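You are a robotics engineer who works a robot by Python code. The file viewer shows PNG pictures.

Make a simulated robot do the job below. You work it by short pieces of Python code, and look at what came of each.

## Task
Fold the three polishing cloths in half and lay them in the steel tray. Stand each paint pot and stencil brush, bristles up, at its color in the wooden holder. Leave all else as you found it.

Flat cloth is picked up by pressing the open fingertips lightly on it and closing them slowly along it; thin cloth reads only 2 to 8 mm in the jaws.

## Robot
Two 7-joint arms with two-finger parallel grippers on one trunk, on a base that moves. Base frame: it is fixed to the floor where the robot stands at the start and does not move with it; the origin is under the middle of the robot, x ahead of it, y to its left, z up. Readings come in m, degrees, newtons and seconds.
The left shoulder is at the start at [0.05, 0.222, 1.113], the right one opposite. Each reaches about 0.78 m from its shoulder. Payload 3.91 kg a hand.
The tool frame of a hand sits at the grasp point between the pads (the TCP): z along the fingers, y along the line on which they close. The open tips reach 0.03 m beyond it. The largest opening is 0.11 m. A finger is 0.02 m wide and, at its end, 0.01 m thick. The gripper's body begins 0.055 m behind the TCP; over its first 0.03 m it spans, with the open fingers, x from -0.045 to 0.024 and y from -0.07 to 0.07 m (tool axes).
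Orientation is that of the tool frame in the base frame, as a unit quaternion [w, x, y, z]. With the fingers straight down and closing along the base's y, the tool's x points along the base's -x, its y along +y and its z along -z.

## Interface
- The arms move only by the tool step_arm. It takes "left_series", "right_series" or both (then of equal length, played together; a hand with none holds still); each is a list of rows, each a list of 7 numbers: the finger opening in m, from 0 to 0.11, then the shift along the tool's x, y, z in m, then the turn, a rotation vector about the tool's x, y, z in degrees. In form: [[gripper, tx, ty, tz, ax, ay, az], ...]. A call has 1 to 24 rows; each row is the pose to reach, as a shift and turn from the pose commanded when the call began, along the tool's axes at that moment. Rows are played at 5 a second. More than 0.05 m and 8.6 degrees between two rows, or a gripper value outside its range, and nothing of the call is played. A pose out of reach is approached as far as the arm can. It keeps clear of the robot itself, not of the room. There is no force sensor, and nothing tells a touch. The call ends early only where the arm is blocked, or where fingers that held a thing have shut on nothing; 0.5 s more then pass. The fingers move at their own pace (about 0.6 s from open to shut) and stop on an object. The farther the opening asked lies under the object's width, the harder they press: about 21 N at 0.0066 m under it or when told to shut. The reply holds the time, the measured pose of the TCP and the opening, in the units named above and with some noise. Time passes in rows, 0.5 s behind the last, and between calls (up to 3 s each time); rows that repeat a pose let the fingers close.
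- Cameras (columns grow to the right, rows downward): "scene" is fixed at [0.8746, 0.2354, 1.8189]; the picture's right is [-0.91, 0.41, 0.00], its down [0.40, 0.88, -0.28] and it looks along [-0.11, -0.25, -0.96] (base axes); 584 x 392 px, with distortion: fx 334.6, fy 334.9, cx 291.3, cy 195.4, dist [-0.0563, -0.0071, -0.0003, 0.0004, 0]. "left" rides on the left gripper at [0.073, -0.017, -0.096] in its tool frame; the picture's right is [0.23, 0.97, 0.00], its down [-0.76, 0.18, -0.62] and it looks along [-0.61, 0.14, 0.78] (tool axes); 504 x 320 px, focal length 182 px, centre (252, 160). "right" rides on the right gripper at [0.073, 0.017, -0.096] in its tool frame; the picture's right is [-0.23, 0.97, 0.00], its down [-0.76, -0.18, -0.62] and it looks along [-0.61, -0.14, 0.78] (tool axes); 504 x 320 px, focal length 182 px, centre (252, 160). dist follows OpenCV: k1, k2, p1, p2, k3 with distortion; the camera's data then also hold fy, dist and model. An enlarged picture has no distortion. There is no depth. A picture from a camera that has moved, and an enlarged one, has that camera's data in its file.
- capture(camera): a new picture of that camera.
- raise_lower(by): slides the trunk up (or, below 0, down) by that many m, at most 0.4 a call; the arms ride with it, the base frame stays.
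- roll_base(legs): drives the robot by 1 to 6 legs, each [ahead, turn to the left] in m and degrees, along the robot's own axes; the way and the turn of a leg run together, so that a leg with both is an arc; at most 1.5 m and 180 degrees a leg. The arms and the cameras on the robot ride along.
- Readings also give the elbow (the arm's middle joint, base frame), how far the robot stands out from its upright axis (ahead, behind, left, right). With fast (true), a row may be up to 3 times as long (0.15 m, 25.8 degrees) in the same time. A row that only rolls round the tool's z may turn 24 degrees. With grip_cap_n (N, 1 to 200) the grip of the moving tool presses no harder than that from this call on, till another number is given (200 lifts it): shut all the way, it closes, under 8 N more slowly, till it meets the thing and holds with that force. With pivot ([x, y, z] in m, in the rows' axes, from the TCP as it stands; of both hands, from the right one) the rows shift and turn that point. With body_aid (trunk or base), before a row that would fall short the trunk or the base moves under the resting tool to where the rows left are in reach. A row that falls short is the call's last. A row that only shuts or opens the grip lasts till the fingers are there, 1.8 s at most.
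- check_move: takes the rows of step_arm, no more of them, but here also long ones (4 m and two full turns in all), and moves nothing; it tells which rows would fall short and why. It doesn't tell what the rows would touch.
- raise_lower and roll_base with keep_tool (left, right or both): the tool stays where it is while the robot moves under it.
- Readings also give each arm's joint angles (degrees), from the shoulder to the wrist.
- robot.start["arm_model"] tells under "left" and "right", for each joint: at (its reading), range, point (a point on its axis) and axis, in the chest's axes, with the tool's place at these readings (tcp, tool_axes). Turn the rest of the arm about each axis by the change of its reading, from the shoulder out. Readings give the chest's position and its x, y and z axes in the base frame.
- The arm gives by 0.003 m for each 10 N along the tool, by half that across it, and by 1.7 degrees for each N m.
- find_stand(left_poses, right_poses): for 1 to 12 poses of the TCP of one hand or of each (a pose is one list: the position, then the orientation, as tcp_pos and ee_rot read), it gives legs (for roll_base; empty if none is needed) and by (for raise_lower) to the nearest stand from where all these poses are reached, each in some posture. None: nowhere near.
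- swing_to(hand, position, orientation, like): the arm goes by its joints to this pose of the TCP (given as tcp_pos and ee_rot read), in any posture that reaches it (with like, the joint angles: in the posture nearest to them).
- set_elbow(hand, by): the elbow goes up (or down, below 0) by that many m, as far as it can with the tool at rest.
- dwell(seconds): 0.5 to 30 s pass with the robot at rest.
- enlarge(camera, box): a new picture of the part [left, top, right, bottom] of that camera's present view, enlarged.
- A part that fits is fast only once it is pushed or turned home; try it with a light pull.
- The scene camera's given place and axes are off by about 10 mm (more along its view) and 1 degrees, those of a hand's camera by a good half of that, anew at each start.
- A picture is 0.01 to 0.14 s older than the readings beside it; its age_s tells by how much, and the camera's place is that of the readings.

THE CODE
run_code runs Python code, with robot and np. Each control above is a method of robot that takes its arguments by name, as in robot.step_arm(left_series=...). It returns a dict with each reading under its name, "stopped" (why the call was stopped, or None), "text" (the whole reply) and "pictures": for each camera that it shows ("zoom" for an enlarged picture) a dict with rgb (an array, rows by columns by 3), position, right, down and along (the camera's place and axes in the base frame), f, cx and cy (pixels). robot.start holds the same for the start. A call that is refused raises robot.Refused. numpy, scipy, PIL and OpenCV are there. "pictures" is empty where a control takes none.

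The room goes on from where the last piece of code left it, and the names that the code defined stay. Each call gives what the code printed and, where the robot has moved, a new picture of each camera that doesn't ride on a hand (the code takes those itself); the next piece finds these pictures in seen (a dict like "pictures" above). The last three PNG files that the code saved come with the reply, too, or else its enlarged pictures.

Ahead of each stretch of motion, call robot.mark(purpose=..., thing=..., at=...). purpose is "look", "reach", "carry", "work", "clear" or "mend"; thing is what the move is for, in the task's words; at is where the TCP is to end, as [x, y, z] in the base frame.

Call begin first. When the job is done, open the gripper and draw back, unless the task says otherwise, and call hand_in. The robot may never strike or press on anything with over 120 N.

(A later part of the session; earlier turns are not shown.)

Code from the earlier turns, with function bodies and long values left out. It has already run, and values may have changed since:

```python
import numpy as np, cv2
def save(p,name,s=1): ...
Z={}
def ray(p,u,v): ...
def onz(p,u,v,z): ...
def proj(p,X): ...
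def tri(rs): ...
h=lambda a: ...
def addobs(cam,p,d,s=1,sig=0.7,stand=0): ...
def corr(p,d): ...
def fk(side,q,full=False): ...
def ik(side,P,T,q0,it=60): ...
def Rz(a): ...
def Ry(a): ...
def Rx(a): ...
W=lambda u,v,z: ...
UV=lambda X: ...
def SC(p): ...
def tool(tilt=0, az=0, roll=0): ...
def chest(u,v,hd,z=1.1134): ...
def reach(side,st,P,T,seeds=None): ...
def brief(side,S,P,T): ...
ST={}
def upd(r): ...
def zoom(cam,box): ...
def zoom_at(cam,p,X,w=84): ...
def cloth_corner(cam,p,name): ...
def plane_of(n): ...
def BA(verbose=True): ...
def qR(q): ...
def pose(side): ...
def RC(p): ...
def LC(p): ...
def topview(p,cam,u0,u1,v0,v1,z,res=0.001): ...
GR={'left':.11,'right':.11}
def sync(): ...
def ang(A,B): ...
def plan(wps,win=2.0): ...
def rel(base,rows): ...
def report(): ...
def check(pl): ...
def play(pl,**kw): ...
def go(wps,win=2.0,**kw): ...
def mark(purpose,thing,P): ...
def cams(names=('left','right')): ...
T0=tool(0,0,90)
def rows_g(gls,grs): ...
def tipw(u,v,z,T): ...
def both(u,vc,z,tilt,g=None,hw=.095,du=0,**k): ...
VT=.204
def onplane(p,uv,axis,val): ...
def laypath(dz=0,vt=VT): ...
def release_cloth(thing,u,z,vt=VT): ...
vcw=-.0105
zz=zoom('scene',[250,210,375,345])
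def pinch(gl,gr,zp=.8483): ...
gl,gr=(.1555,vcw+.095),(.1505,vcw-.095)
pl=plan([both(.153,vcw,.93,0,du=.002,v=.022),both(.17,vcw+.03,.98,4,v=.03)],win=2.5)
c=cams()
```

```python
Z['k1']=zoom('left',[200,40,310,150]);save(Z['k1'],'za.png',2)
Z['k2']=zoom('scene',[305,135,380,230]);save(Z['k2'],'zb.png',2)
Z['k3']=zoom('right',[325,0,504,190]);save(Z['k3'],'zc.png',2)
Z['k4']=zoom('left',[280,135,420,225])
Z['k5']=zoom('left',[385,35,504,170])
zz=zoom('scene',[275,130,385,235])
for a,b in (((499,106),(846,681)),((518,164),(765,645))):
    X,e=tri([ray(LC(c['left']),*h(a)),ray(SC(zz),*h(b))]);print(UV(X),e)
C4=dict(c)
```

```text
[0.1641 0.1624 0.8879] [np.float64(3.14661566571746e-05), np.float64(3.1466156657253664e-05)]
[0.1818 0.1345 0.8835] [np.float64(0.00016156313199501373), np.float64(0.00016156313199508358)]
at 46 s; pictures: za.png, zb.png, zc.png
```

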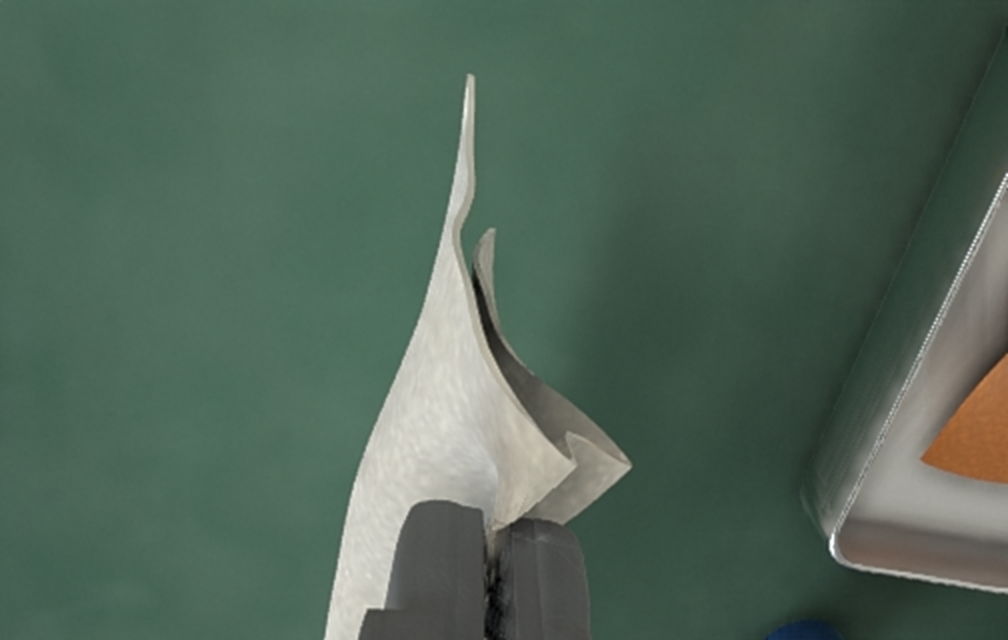

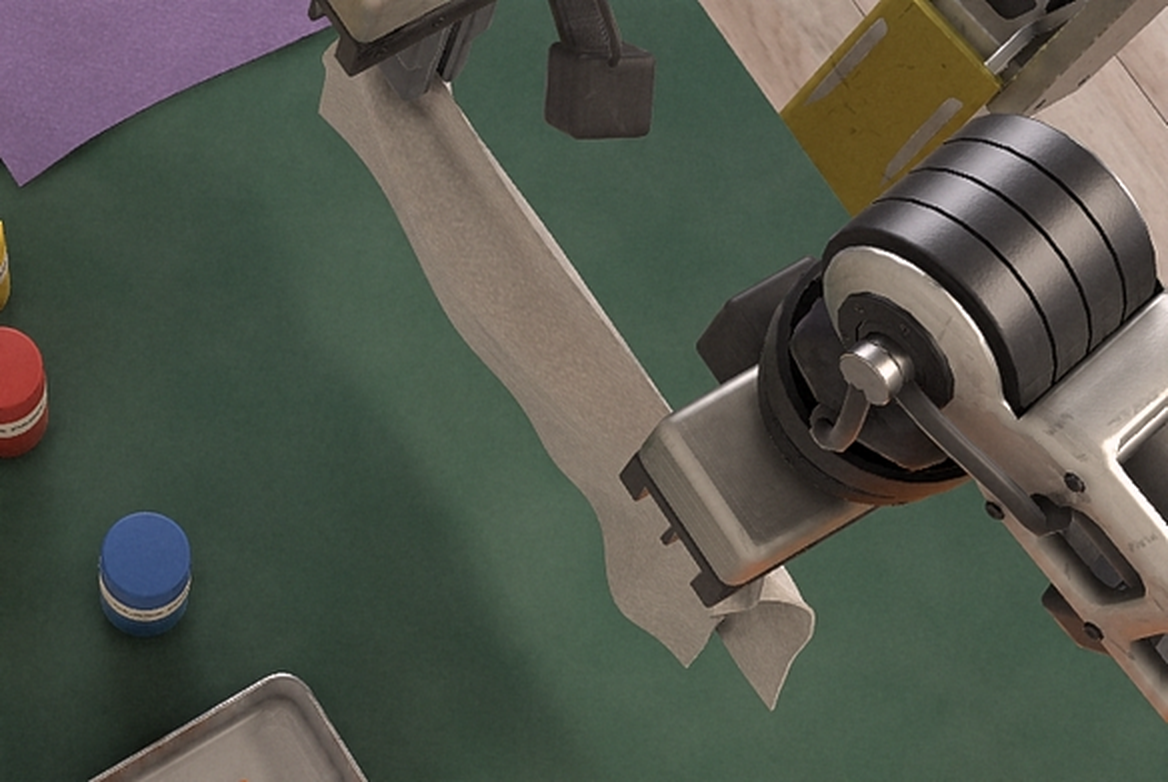

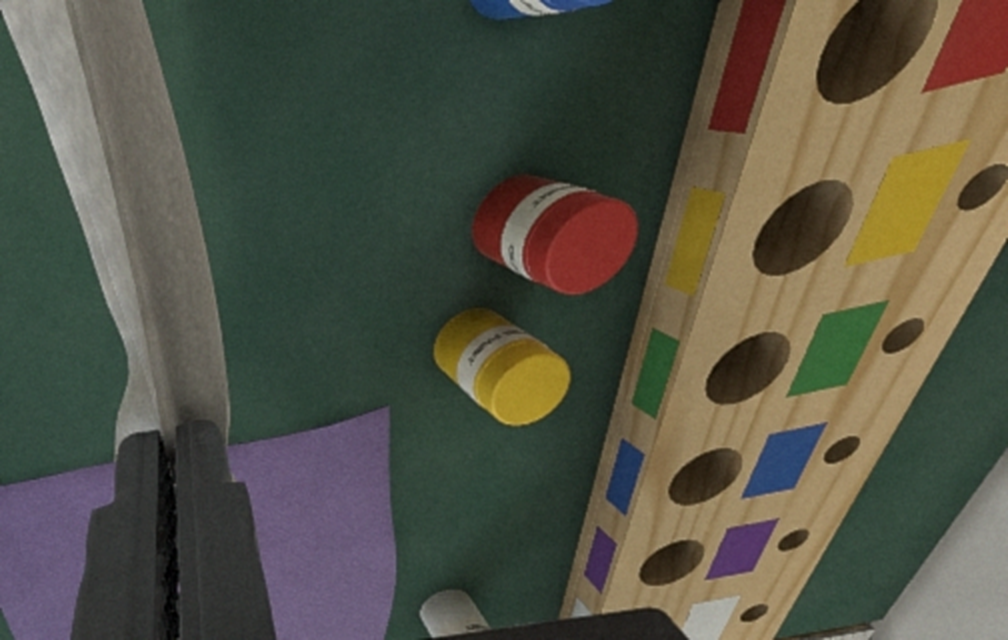

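```python
zz=zoom('scene',[250,210,375,345])
Z['k6']=zoom('left',[315,0,490,150]);save(Z['k6'],'za.png',2)
for a,b in (((655,238),(520,114)),((776,257),(316,239))):
    X,e=tri([ray(LC(c['left']),*h(a)),ray(SC(zz),*h(b))]);print(UV(X),e)
# silhouette of the loop seen from the left camera
for a in ((715,163),(745,105),(775,50),(795,10)):
    print([onplane(LC(c['left']),h(a),0,u)[1:].round(3) for u in (.33,.34,.35)])
addobs('right',Z['k3'],dict(Hy=(803,227),Hg=(748,368),Hb=(705,476),Hp=(672,562),Bg=(903,336),Bb=(842,450),Bp=(793,540),Bw=(754,612),Tr=(592,248),Ty=(531,387)),2,sig=0.8)
save(Z['k4'],'zb.png',2);save(Z['k5'],'zc.png',2)
```

```text
[0.3254 0.0824 0.8257] [np.float64(0.00043340703476056543), np.float64(0.00043340703476053583)]
[0.4502 0.0852 0.8265] [np.float64(0.0014070033591086625), np.float64(0.0014070033591086556)]
[array([0.153, 0.843]), array([0.151, 0.828]), array([0.149, 0.814])]
[array([0.19, 0.84]), array([0.19 , 0.826]), array([0.19 , 0.812])]
[array([0.221, 0.84 ]), array([0.222, 0.826]), array([0.223, 0.811])]
[array([0.24 , 0.838]), array([0.242, 0.824]), array([0.245, 0.809])]
at 46 s; pictures: za.png, zb.png, zc.png
```

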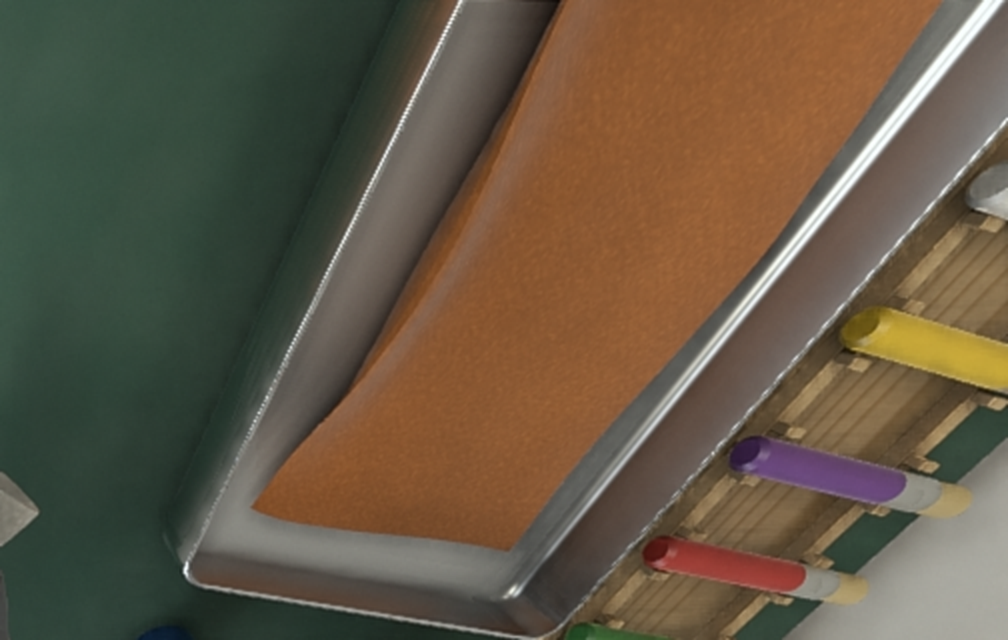

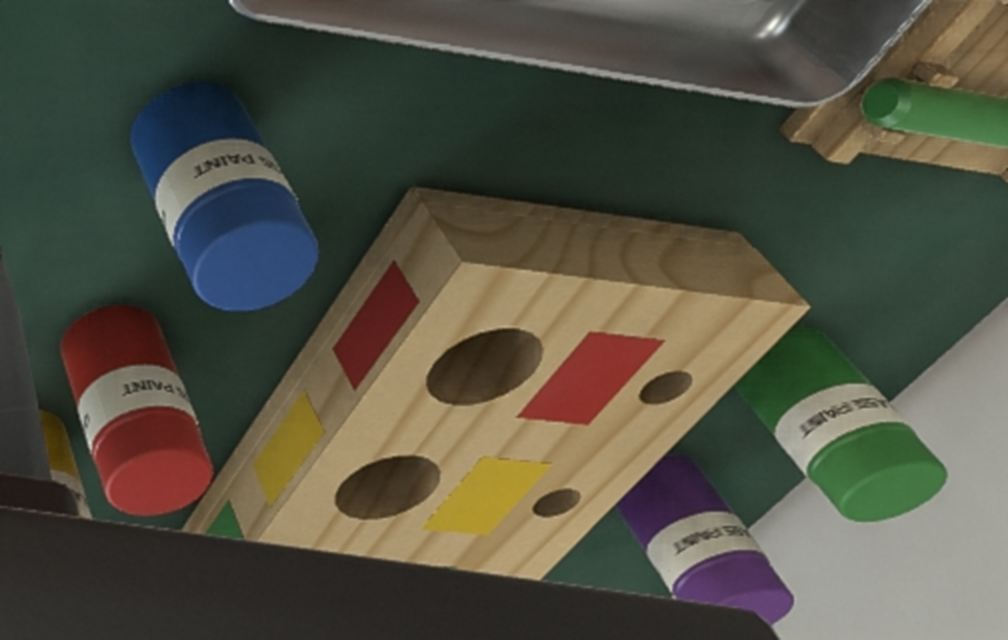

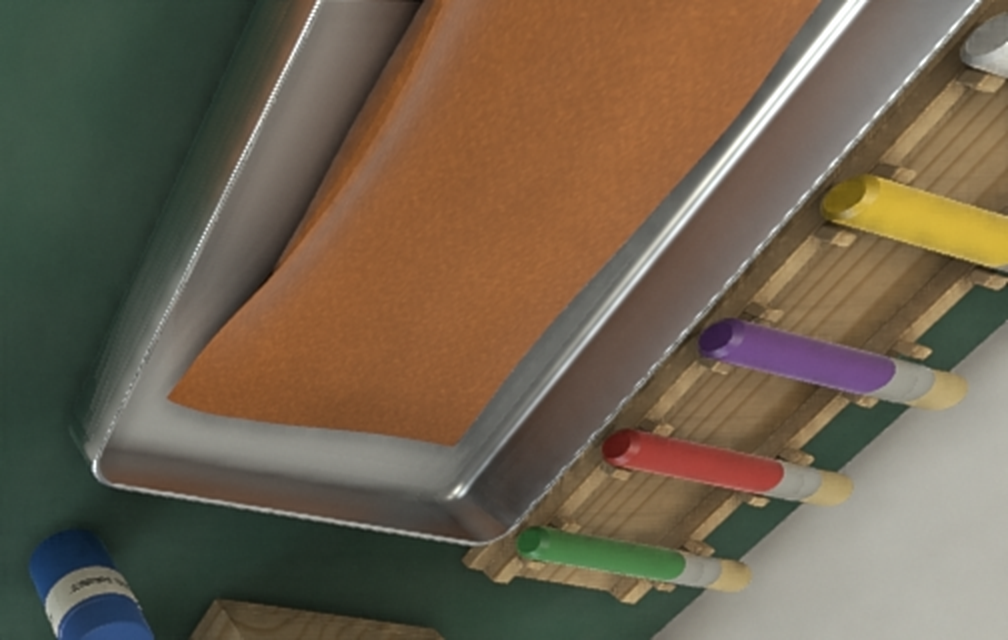

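```python
addobs('left',Z['k4'],dict(Hr=(484,366),Hy=(387,487),Br=(666,386),By=(557,503),Pc1=(463,261),Pc2=(809,305),Tb=(255,265),Tr=(158,479),Tg=(893,490)),2,sig=0.9)
VT2=.2
pl=plan([both(.235,.165,.98,10,v=.035),both(.44,VT2,.975,28,v=.032),both(.459,VT2,.945,28,v=.014)],win=2.5)
r=check(pl)
if 'every row' in r['text']:
    play(pl)
    pl=plan([both(.427,VT2,.916,28,v=.015),both(.387,VT2,.888,28,v=.015),both(.356,VT2,.860,28,v=.015),both(.339,VT2,.846,28,v=.012)],win=1.5)
    play(pl);c=cams();save(zoom('scene',[250,210,375,345]),'za.png',2)
```

```text
16 rows: every row is in reach
left uvz [0.4453 0.2951 0.9701] err [ 0.4  0.1 -1.4] ang 0.20 open 0.0023 [88.0, 21.1, -79.2, 54.4, 70.4, -71.9, -63.7]
right uvz [0.4451 0.1052 0.9703] err [ 0.2  0.2 -1.2] ang 0.51 open 0.0024 [102.4, -0.8, -112.7, 47.0, -88.3, 66.0, -32.6]
chest [0.235, 0.0, 1.1114] t 49.3
left uvz [0.3254 0.2946 0.8712] err [ 0.5 -0.4 -1.3] ang 0.08 open 0.0023 [76.5, 42.0, -85.0, 95.1, 58.5, -67.8, -39.7]
right uvz [0.3252 0.1049 0.8715] err [ 0.3 -0.1 -1. ] ang 0.33 open 0.0024 [103.7, 5.8, -122.2, 85.4, -103.6, 59.5, 4.3]
chest [0.2349, 0.0, 1.1117] t 52.3
at 52 s; pictures: scene, L.png, R.png, za.png
```

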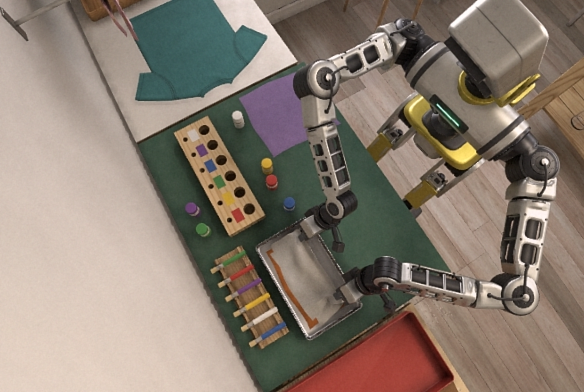

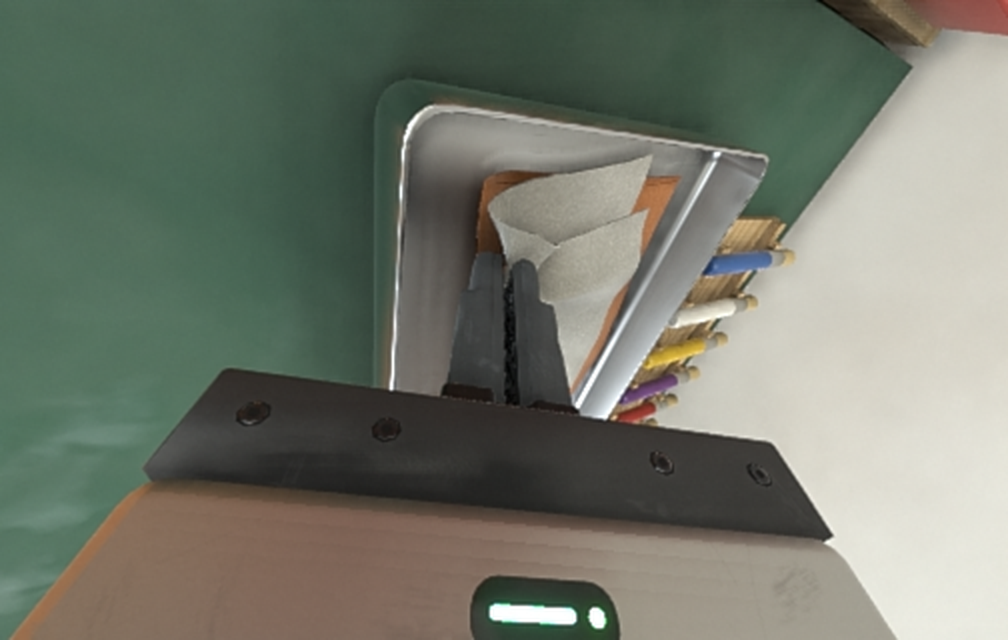

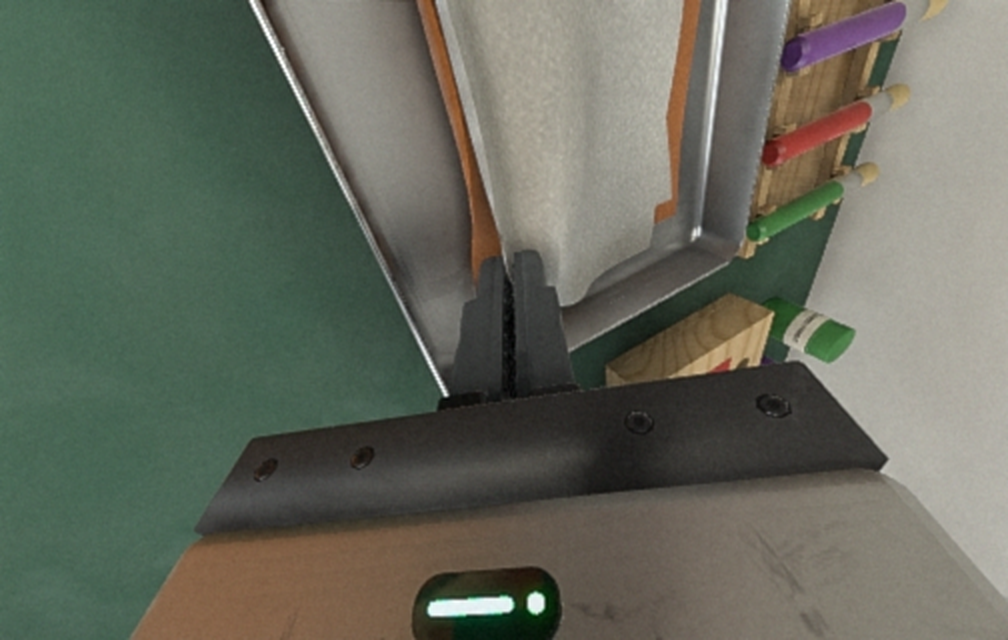

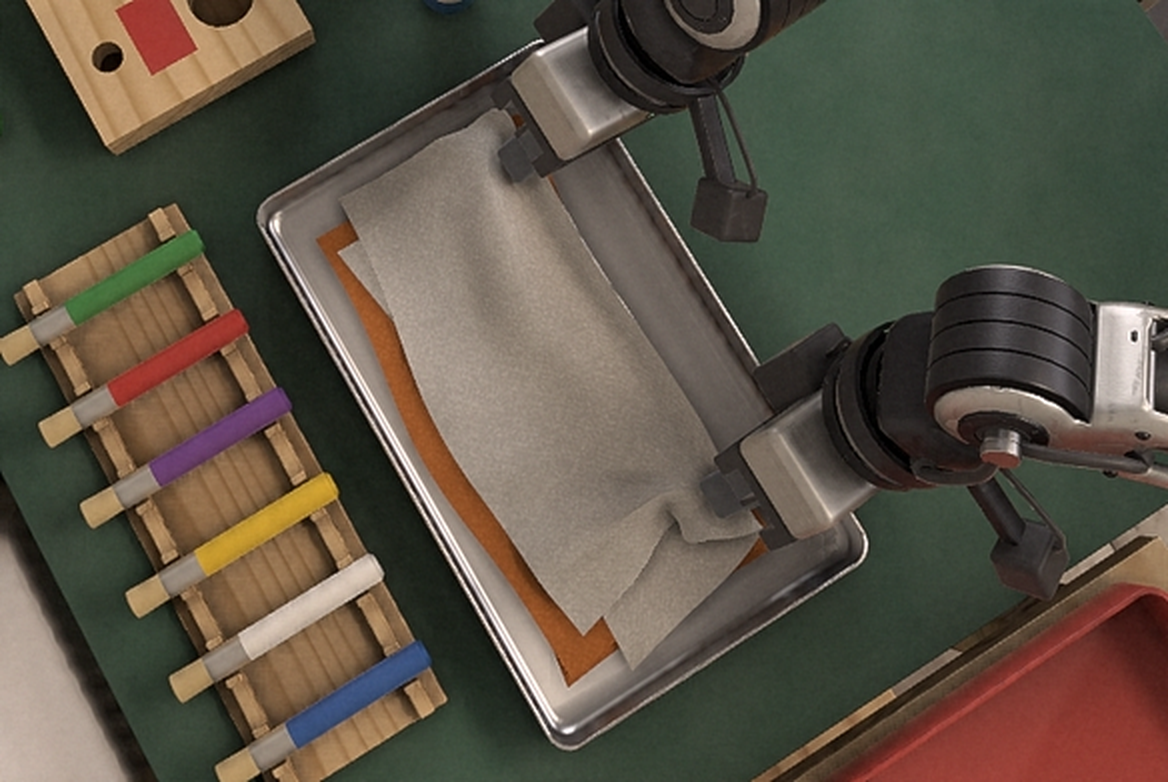

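```python
save(zoom('left',[220,60,350,170]),'zb.png',2)
release_cloth('white polishing cloth',.339,.846,VT2)
c=cams(('left',));save(zoom('scene',[250,210,375,345]),'za.png',2)
```

```text
left uvz [0.2871 0.2952 0.9577] err [ 0.3  0.2 -0.7] ang 0.22 open 0.0299 [85.9, 46.2, -81.1, 104.0, 70.1, -80.9, -39.5]
right uvz [0.2866 0.1048 0.9582] err [-0.2 -0.2 -0.2] ang 0.29 open 0.0305 [114.1, 9.4, -115.2, 93.6, -91.8, 67.8, 1.1]
chest [0.2349, -0.0, 1.112] t 55.1
at 55 s; pictures: scene, zb.png, L.png, za.png
```

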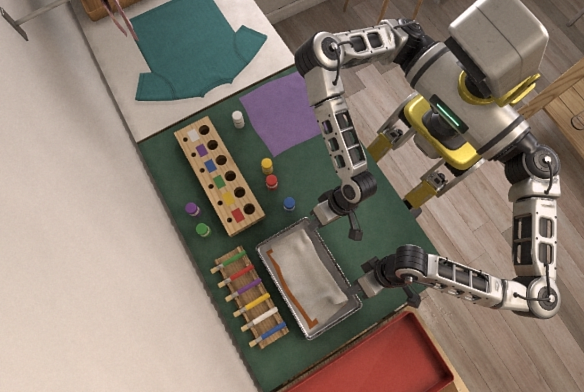

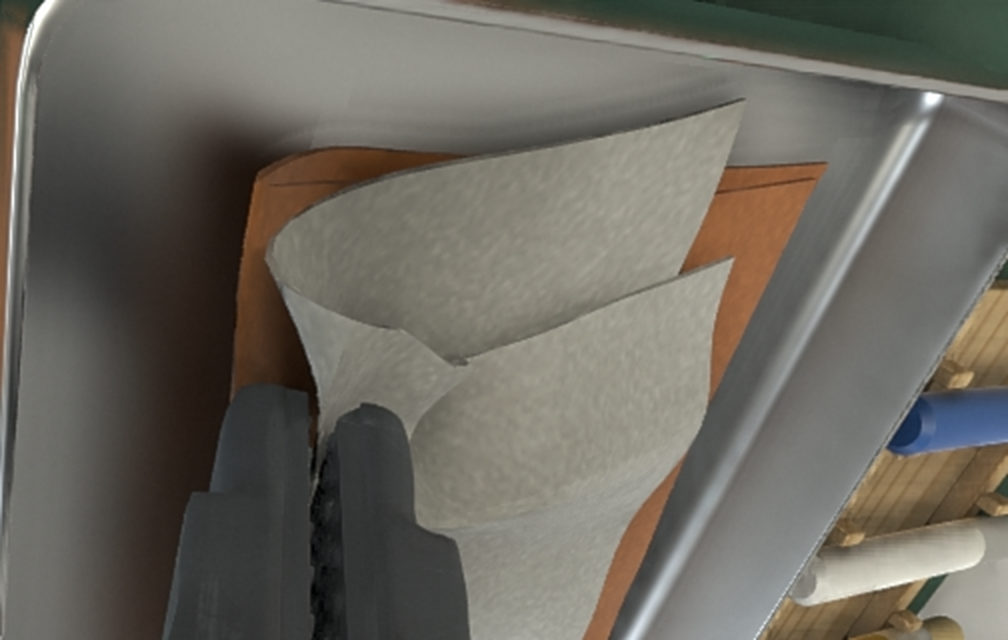

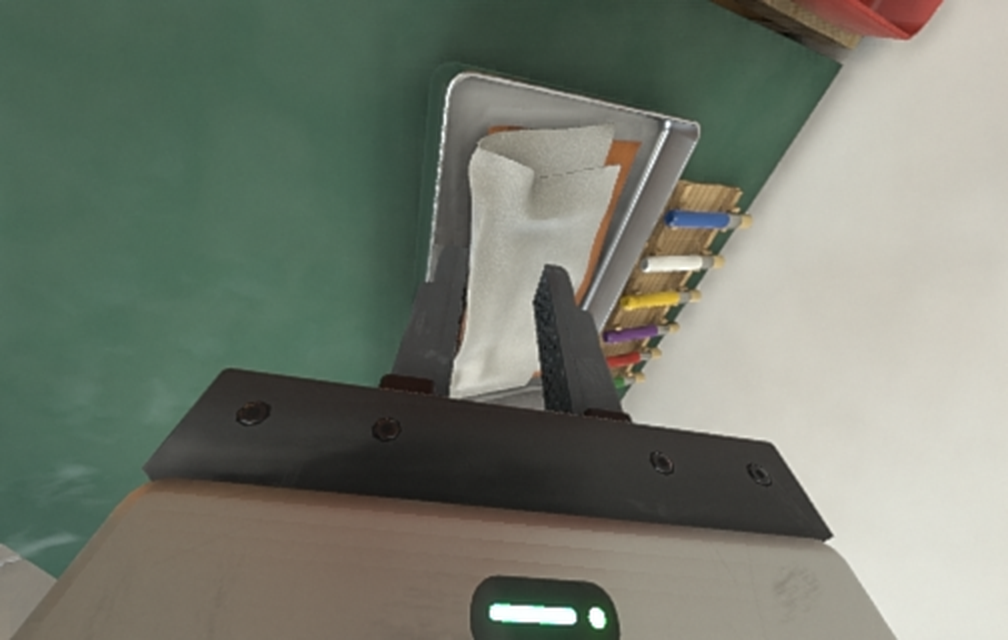

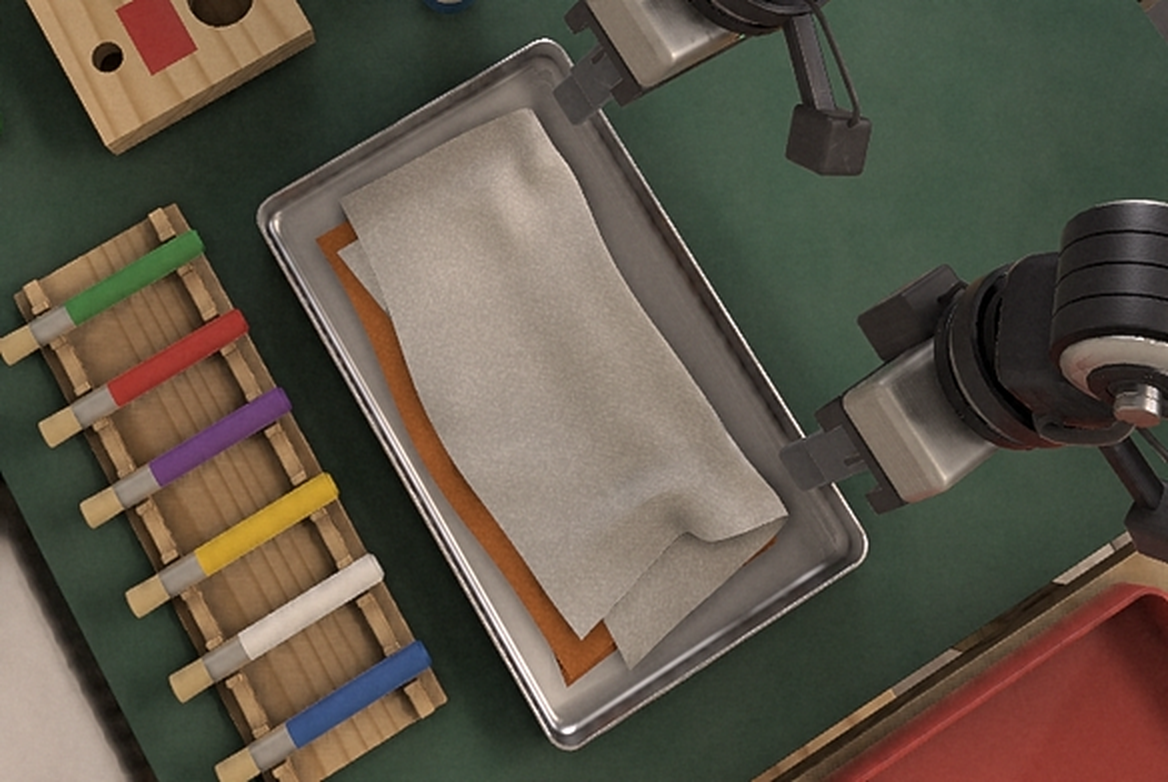

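```python
Z['m1']=zoom('left',[225,52,325,122]);save(Z['m1'],'za.png',2)
Z['m2']=zoom('scene',[280,275,365,340]);save(Z['m2'],'zb.png',2)
c=cams(('right',))
```

```text
at 55 s; pictures: za.png, zb.png, R.png
```

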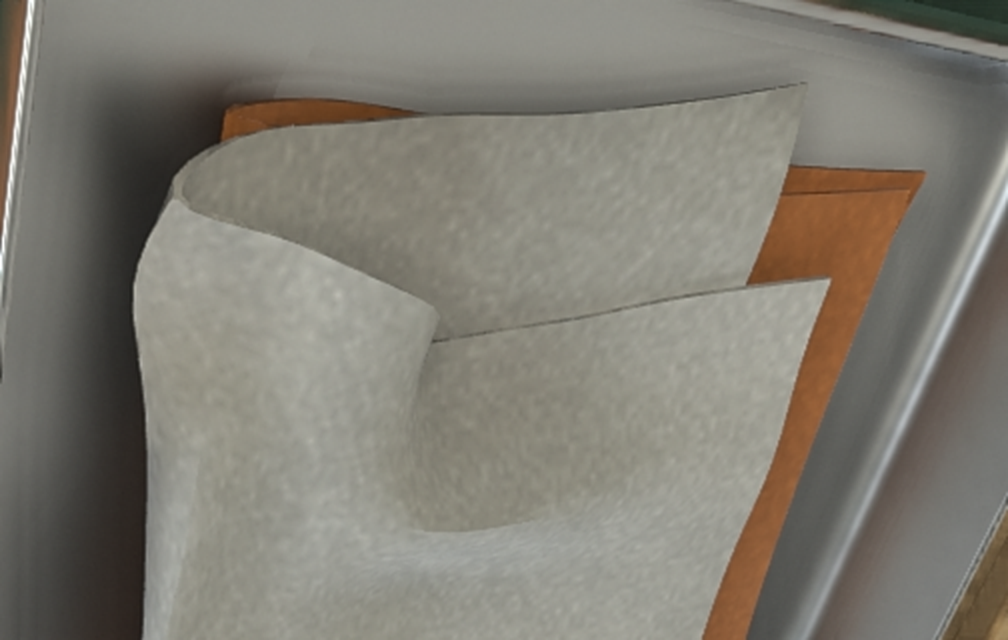

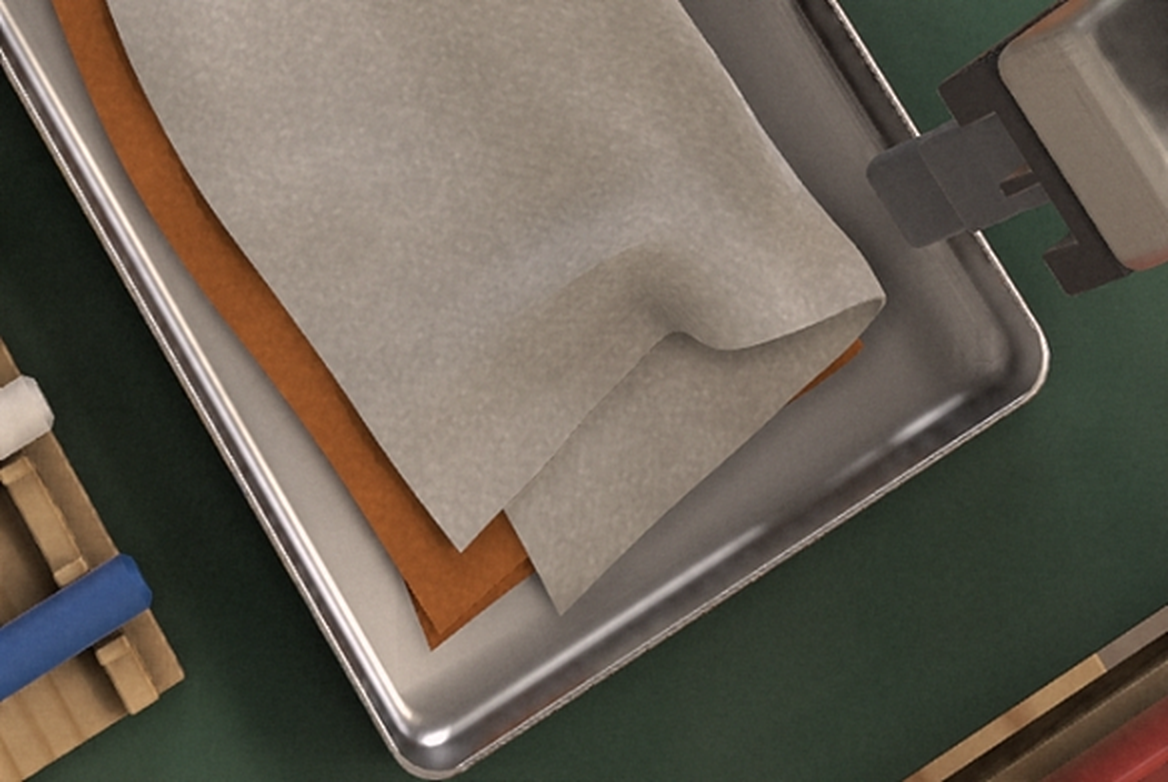

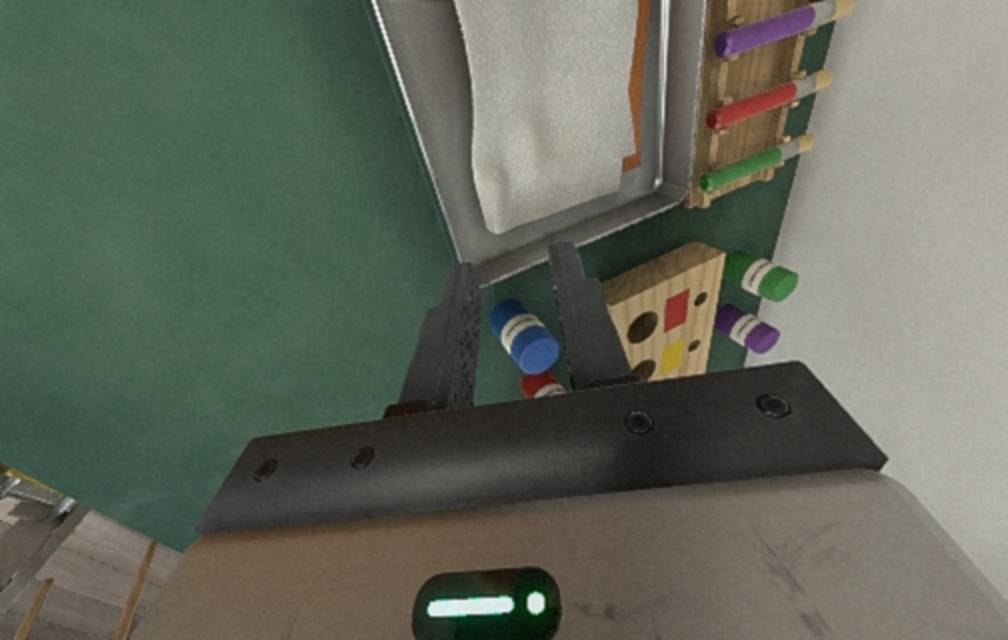

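```python
A,B=LC(Z['m1']),SC(Z['m2'])
for nm,a,b in (('topcorner',(830,279),(462,552)),('botcorner',(806,83),(561,616)),('fold',(173,190),(886,297)),('lip',(436,312),(715,348)),('orange',(925,172),(433,650))):
    X,e=tri([ray(A,*h(a)),ray(B,*h(b))]);print(nm,UV(X),np.round(e,4))
def match(pa,a,pb,poly):
    poly=np.array(poly,float);best=None
    for i in range(len(poly)-1):
        for t in np.linspace(0,1,21):
            q=poly[i]*(1-t)+poly[i+1]*t;X,e=tri([ray(pa,*h(a)),ray(pb,*h(q))])
            if best is None or e[0]<best[0]: best=(e[0],UV(X),q)
    return best
edge=[(462,552),(505,510),(570,440),(630,372),(660,342),(680,331)]
for a in ((745,287),(640,305),(540,323),(440,341)): print('edge',match(A,a,B,edge))
for a in ((400,288),(300,245),(220,215)): print('edge2',match(A,a,B,[(690,338),(715,348),(750,347),(820,325),(884,298)]))
for a in ((430,535),(520,525),(620,500),(720,470)): print('hump',match(A,a,B,[(680,240),(640,245),(560,290),(480,345),(380,410)]))
zz=zoom('scene',[250,210,375,345])
print([UV(onz(SC(zz),*h(a),.832)) for a in ((340,200),(339,250),(530,108))])
```

```text
topcorner [0.4348 0.3191 0.8321] [0. 0.]
botcorner [0.422  0.344  0.8249] [0.0001 0.0001]
fold [0.3179 0.322  0.8403] [0. 0.]
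lip [0.3593 0.3106 0.8405] [0.0001 0.0001]
orange [0.4521 0.3349 0.8251] [0.0001 0.0001]
edge (np.float64(0.00012934429170907358), array([0.419 , 0.3161, 0.8315]), array([511.5, 503. ]))
edge (np.float64(0.00015929015727613393), array([0.4006, 0.3116, 0.8311]), array([566.75, 443.5 ]))
edge (np.float64(0.00013876192000323722), array([0.3849, 0.3073, 0.8296]), array([612. , 392.4]))
edge (np.float64(5.829662971284875e-06), array([0.3675, 0.3037, 0.8308]), array([665.  , 339.25]))
edge2 (np.float64(1.1429450185675956e-05), array([0.3594, 0.3102, 0.8297]), array([707.5, 345. ]))
edge2 (np.float64(2.511997586406553e-05), array([0.3339, 0.3188, 0.8455]), array([826.4, 322.3]))
edge2 (np.float64(1.1197503858581902e-05), array([0.323 , 0.3208, 0.8439]), array([868.  , 304.75]))
hump (np.float64(0.00012167216944837261), array([0.3646, 0.2809, 0.8466]), array([632. , 249.5]))
hump (np.float64(1.4128104607318092e-05), array([0.384 , 0.2804, 0.8413]), array([560., 290.]))
hump (np.float64(3.7690956671030683e-06), array([0.408 , 0.2817, 0.8336]), array([475.  , 348.25]))
hump (np.float64(0.0006633811585784783), array([0.4349, 0.2832, 0.8242]), array([380., 410.]))
[array([0.4294, 0.0735, 0.832 ]), array([0.4426, 0.0954, 0.832 ]), array([0.3199, 0.0828, 0.832 ])]
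at 55 s; pictures: 154_zoom.png
```

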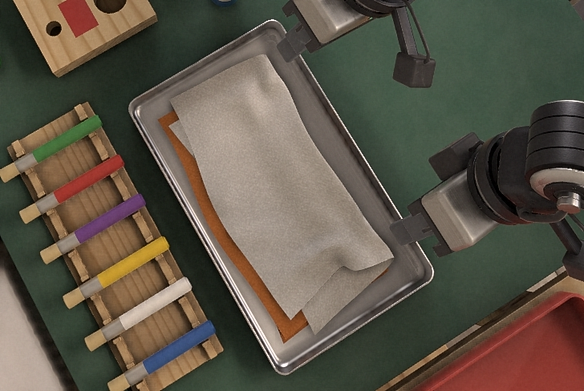

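```python
TM=tool(10,0,0)
pl=plan([dict(left=(tipw(.37,.283,.885,TM),TM,.034)),dict(left=(tipw(.381,.282,.8335,TM),TM,.034),v=.015)],win=2)
r=check(pl)
if 'every row' in r['text']:
    mark('mend','white polishing cloth',pl['left'][-1][0])
    play(pl);c=cams(('left',));save(zoom('left',[190,80,330,190]),'za.png',2)
```

```text
17 rows: every row is in reach
left uvz [0.3758 0.2821 0.8617] err [-0.   0.1 -1.3] ang 0.13 open 0.0329 [77.4, 22.2, -78.1, 59.5, 71.6, -81.3, 29.0]
right uvz [0.2866 0.1048 0.958 ] err [-0.2 -0.2 -0.4] ang 0.29 open 0.0305 [114.2, 9.4, -115.2, 93.5, -91.7, 67.9, 1.1]
chest [0.2349, 0.0, 1.111] t 59.0
at 59 s; pictures: scene, L.png, za.png
```

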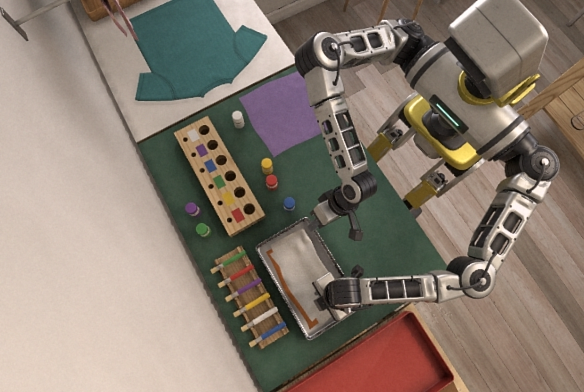

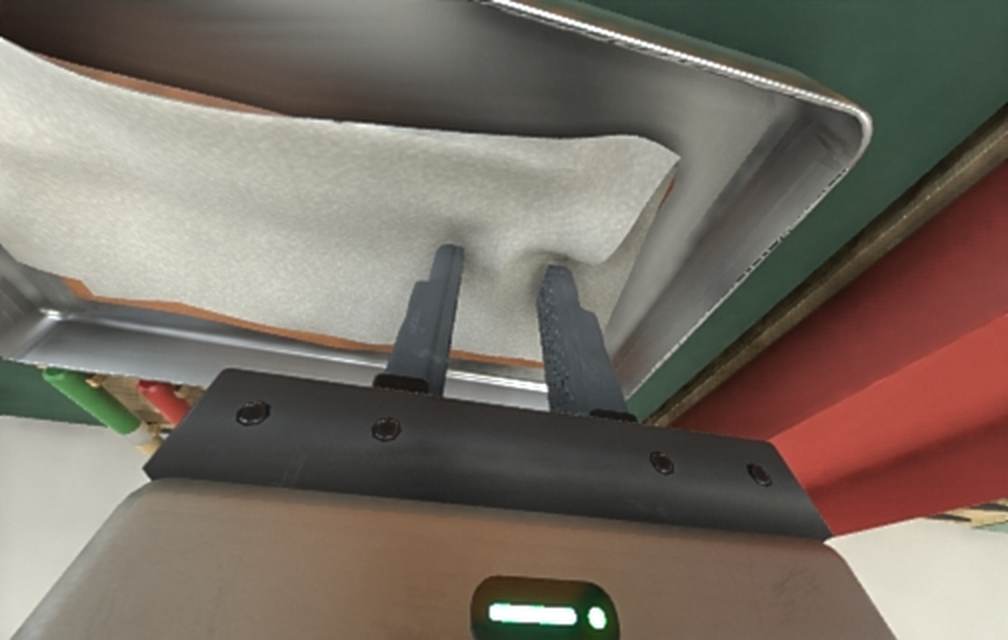

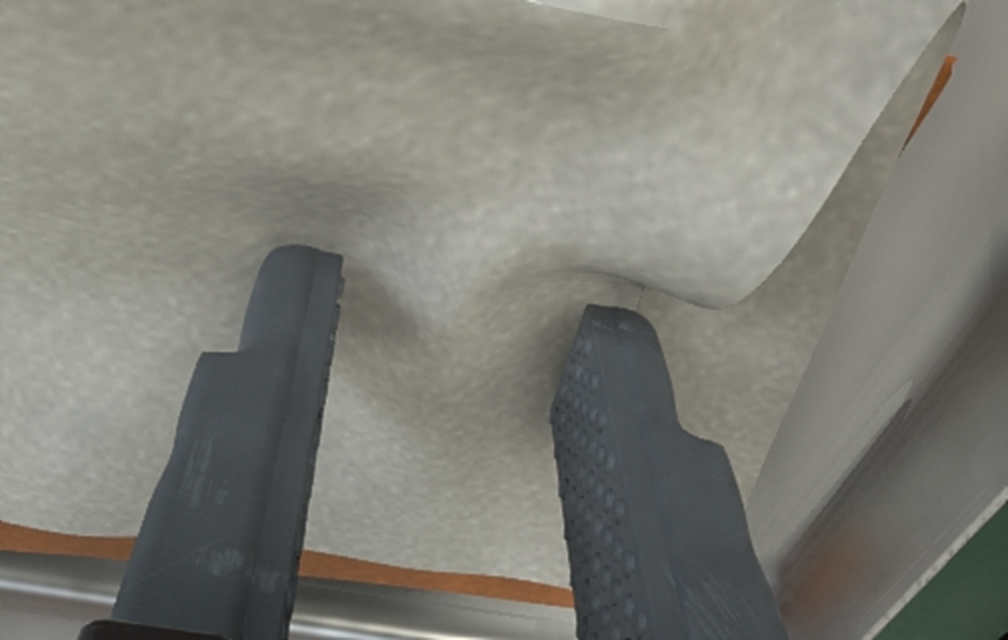

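```python
pl={'left':[(tipw(.381,.282+dv,.833,TM),TM,g) for dv,g in ((.001,.025),(.002,.017),(.003,.009),(.004,0),(.004,0))]}
play(pl);c=cams(('left','right'));save(zoom('scene',[250,210,375,345]),'za.png',2)
```

```text
left uvz [0.3759 0.2864 0.8617] err [ 0.1  0.4 -0.8] ang 0.18 open 0.0023 [77.3, 22.7, -77.9, 59.5, 71.6, -81.2, 28.5]
right uvz [0.2865 0.1048 0.958 ] err [-0.3 -0.2 -0.4] ang 0.29 open 0.0305 [114.2, 9.4, -115.2, 93.5, -91.7, 67.9, 1.1]
chest [0.2348, 0.0, 1.111] t 60.4
at 60 s; pictures: scene, L.png, R.png, za.png
```

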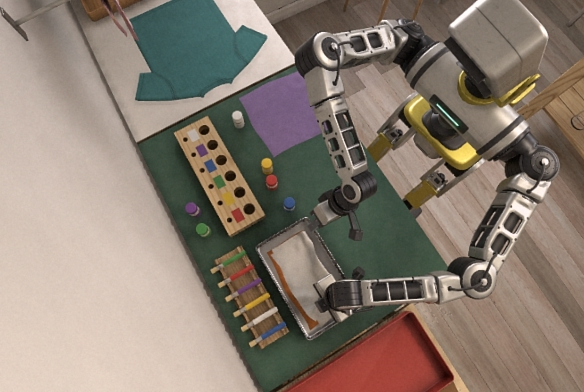

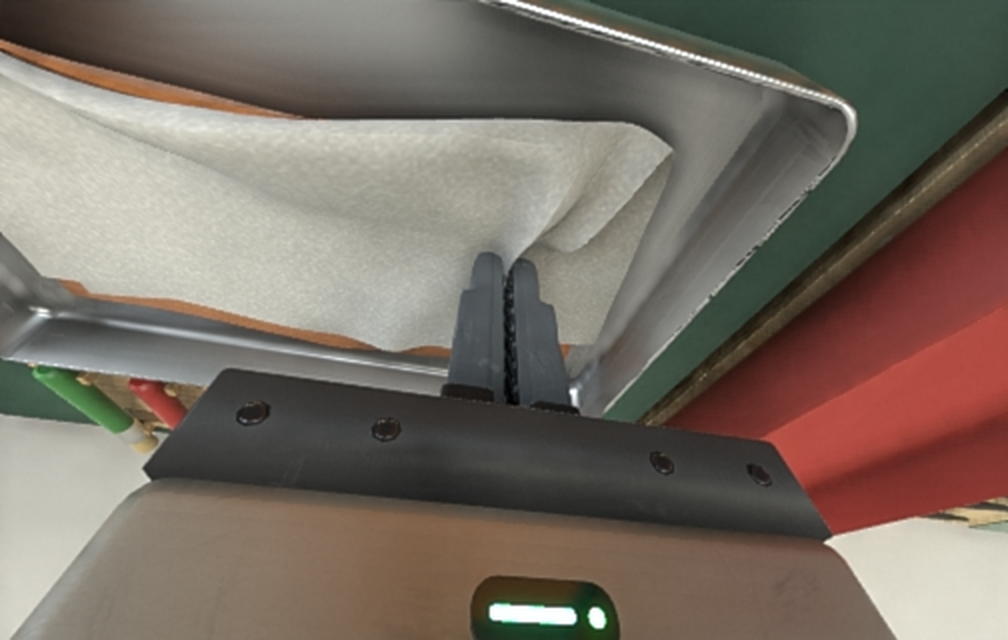

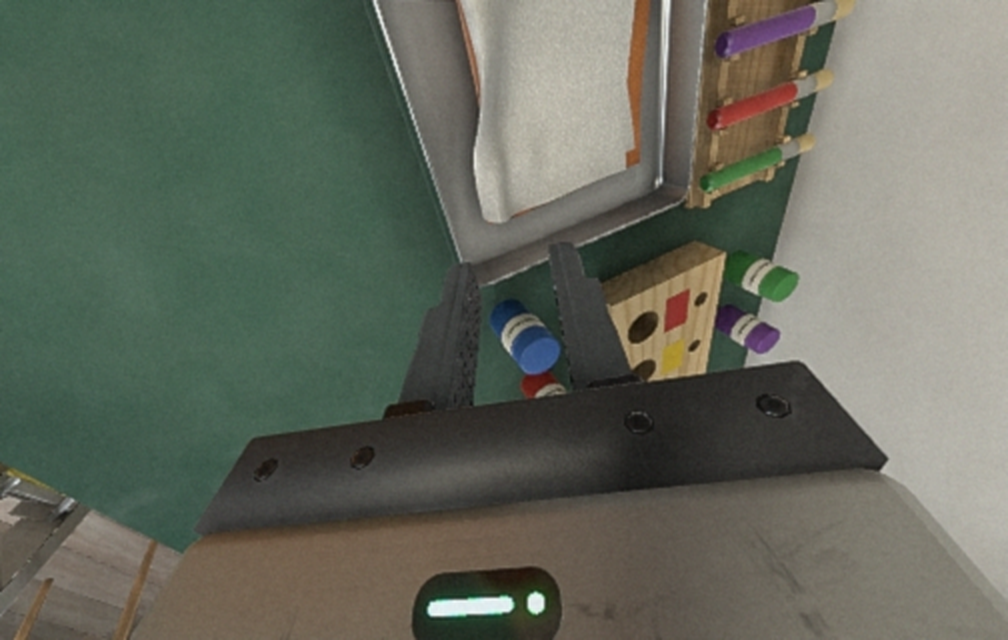

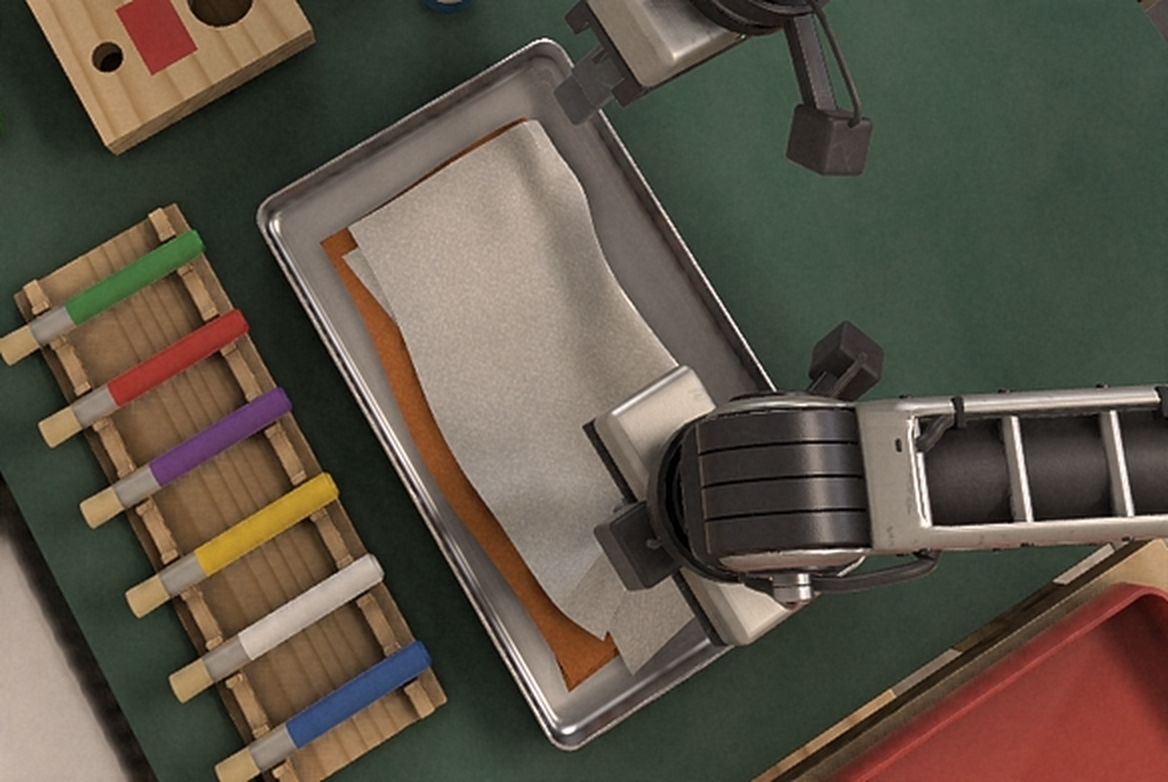

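```python
go([dict(left=(tipw(.381,.291,.843,TM),TM,0),v=.006),dict(left=(tipw(.380,.2995,.840,TM),TM,0),v=.005)],win=1)
c=cams(('left',));save(zoom('scene',[250,210,375,345]),'za.png',2)
```

```text
left uvz [0.3749 0.2998 0.8688] err [ 0.1  0.3 -0.7] ang 0.18 open 0.0023 [77.7, 24.4, -77.2, 60.1, 72.0, -81.9, 27.2]
right uvz [0.2866 0.1049 0.9579] err [-0.2 -0.1 -0.5] ang 0.30 open 0.0305 [114.2, 9.4, -115.2, 93.5, -91.7, 67.9, 1.1]
chest [0.2349, 0.0001, 1.111] t 61.7
at 62 s; pictures: scene, L.png, za.png
```

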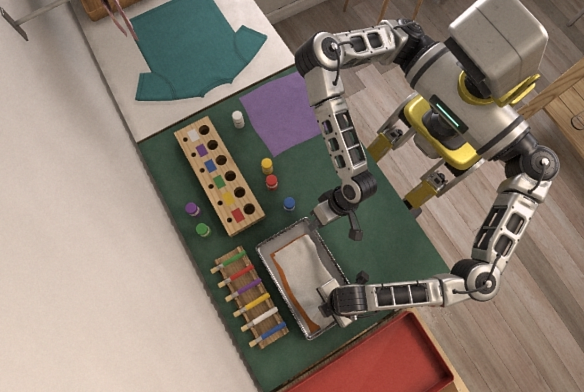

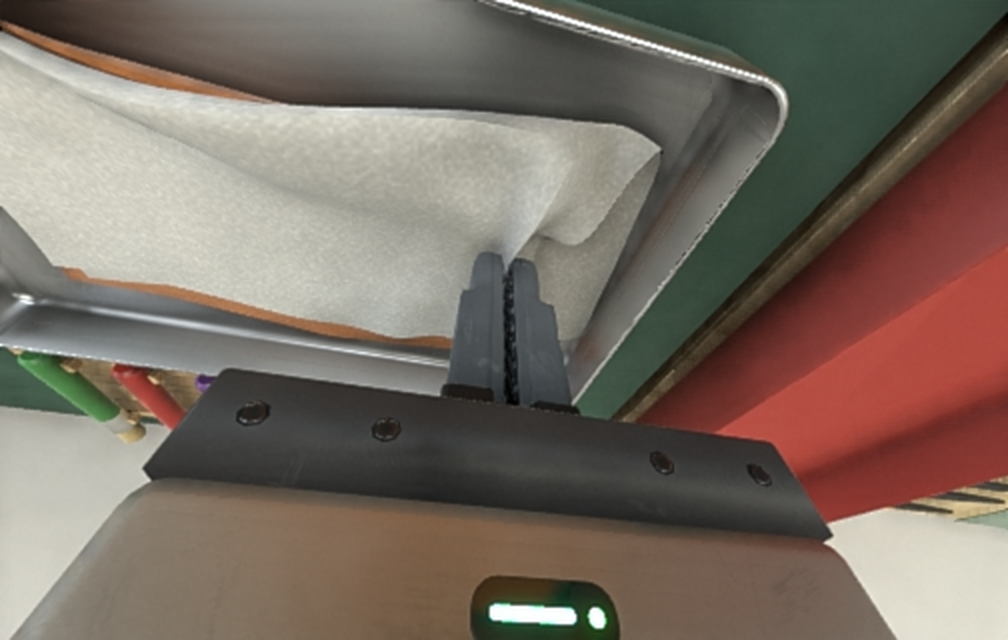

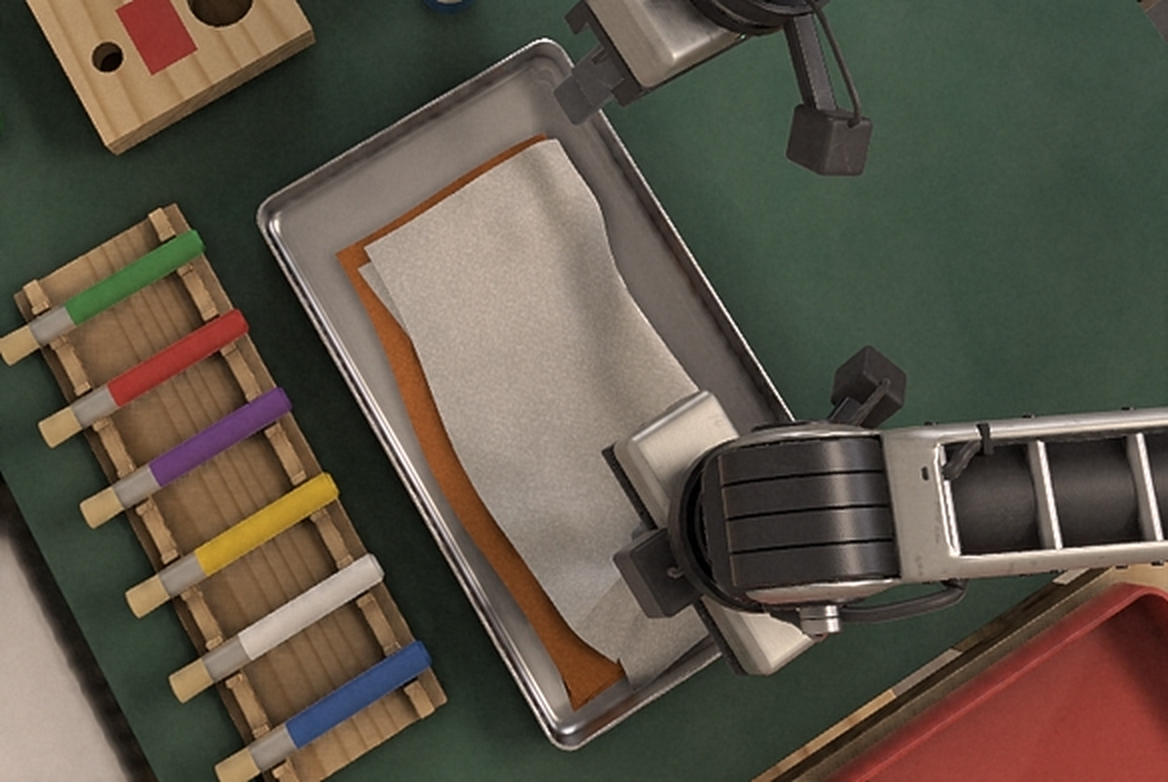

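```python
mark('clear','white polishing cloth',tipw(.3,.3,.92,T0))
go([dict(left=(tipw(.380,.304,.841,TM),TM,.03),n=2.5),dict(left=(tipw(.376,.312,.868,TM),TM,.034),v=.012),dict(left=(tipw(.30,.297,.93,tool(10,0,50)),tool(10,0,50),.06),v=.03)],win=1.5)
c=cams(('left',));save(zoom('scene',[250,210,375,345]),'za.png',2)
```

```text
left uvz [0.2949 0.2967 0.9587] err [ 0.1 -0.3 -0.8] ang 0.27 open 0.0585 [84.7, 38.5, -76.0, 89.2, 78.9, -92.8, -8.5]
right uvz [0.2866 0.1048 0.9579] err [-0.2 -0.2 -0.5] ang 0.29 open 0.0305 [114.1, 9.4, -115.3, 93.6, -91.9, 67.8, 1.2]
chest [0.2349, 0.0, 1.1122] t 64.9
at 65 s; pictures: scene, L.png, za.png
```

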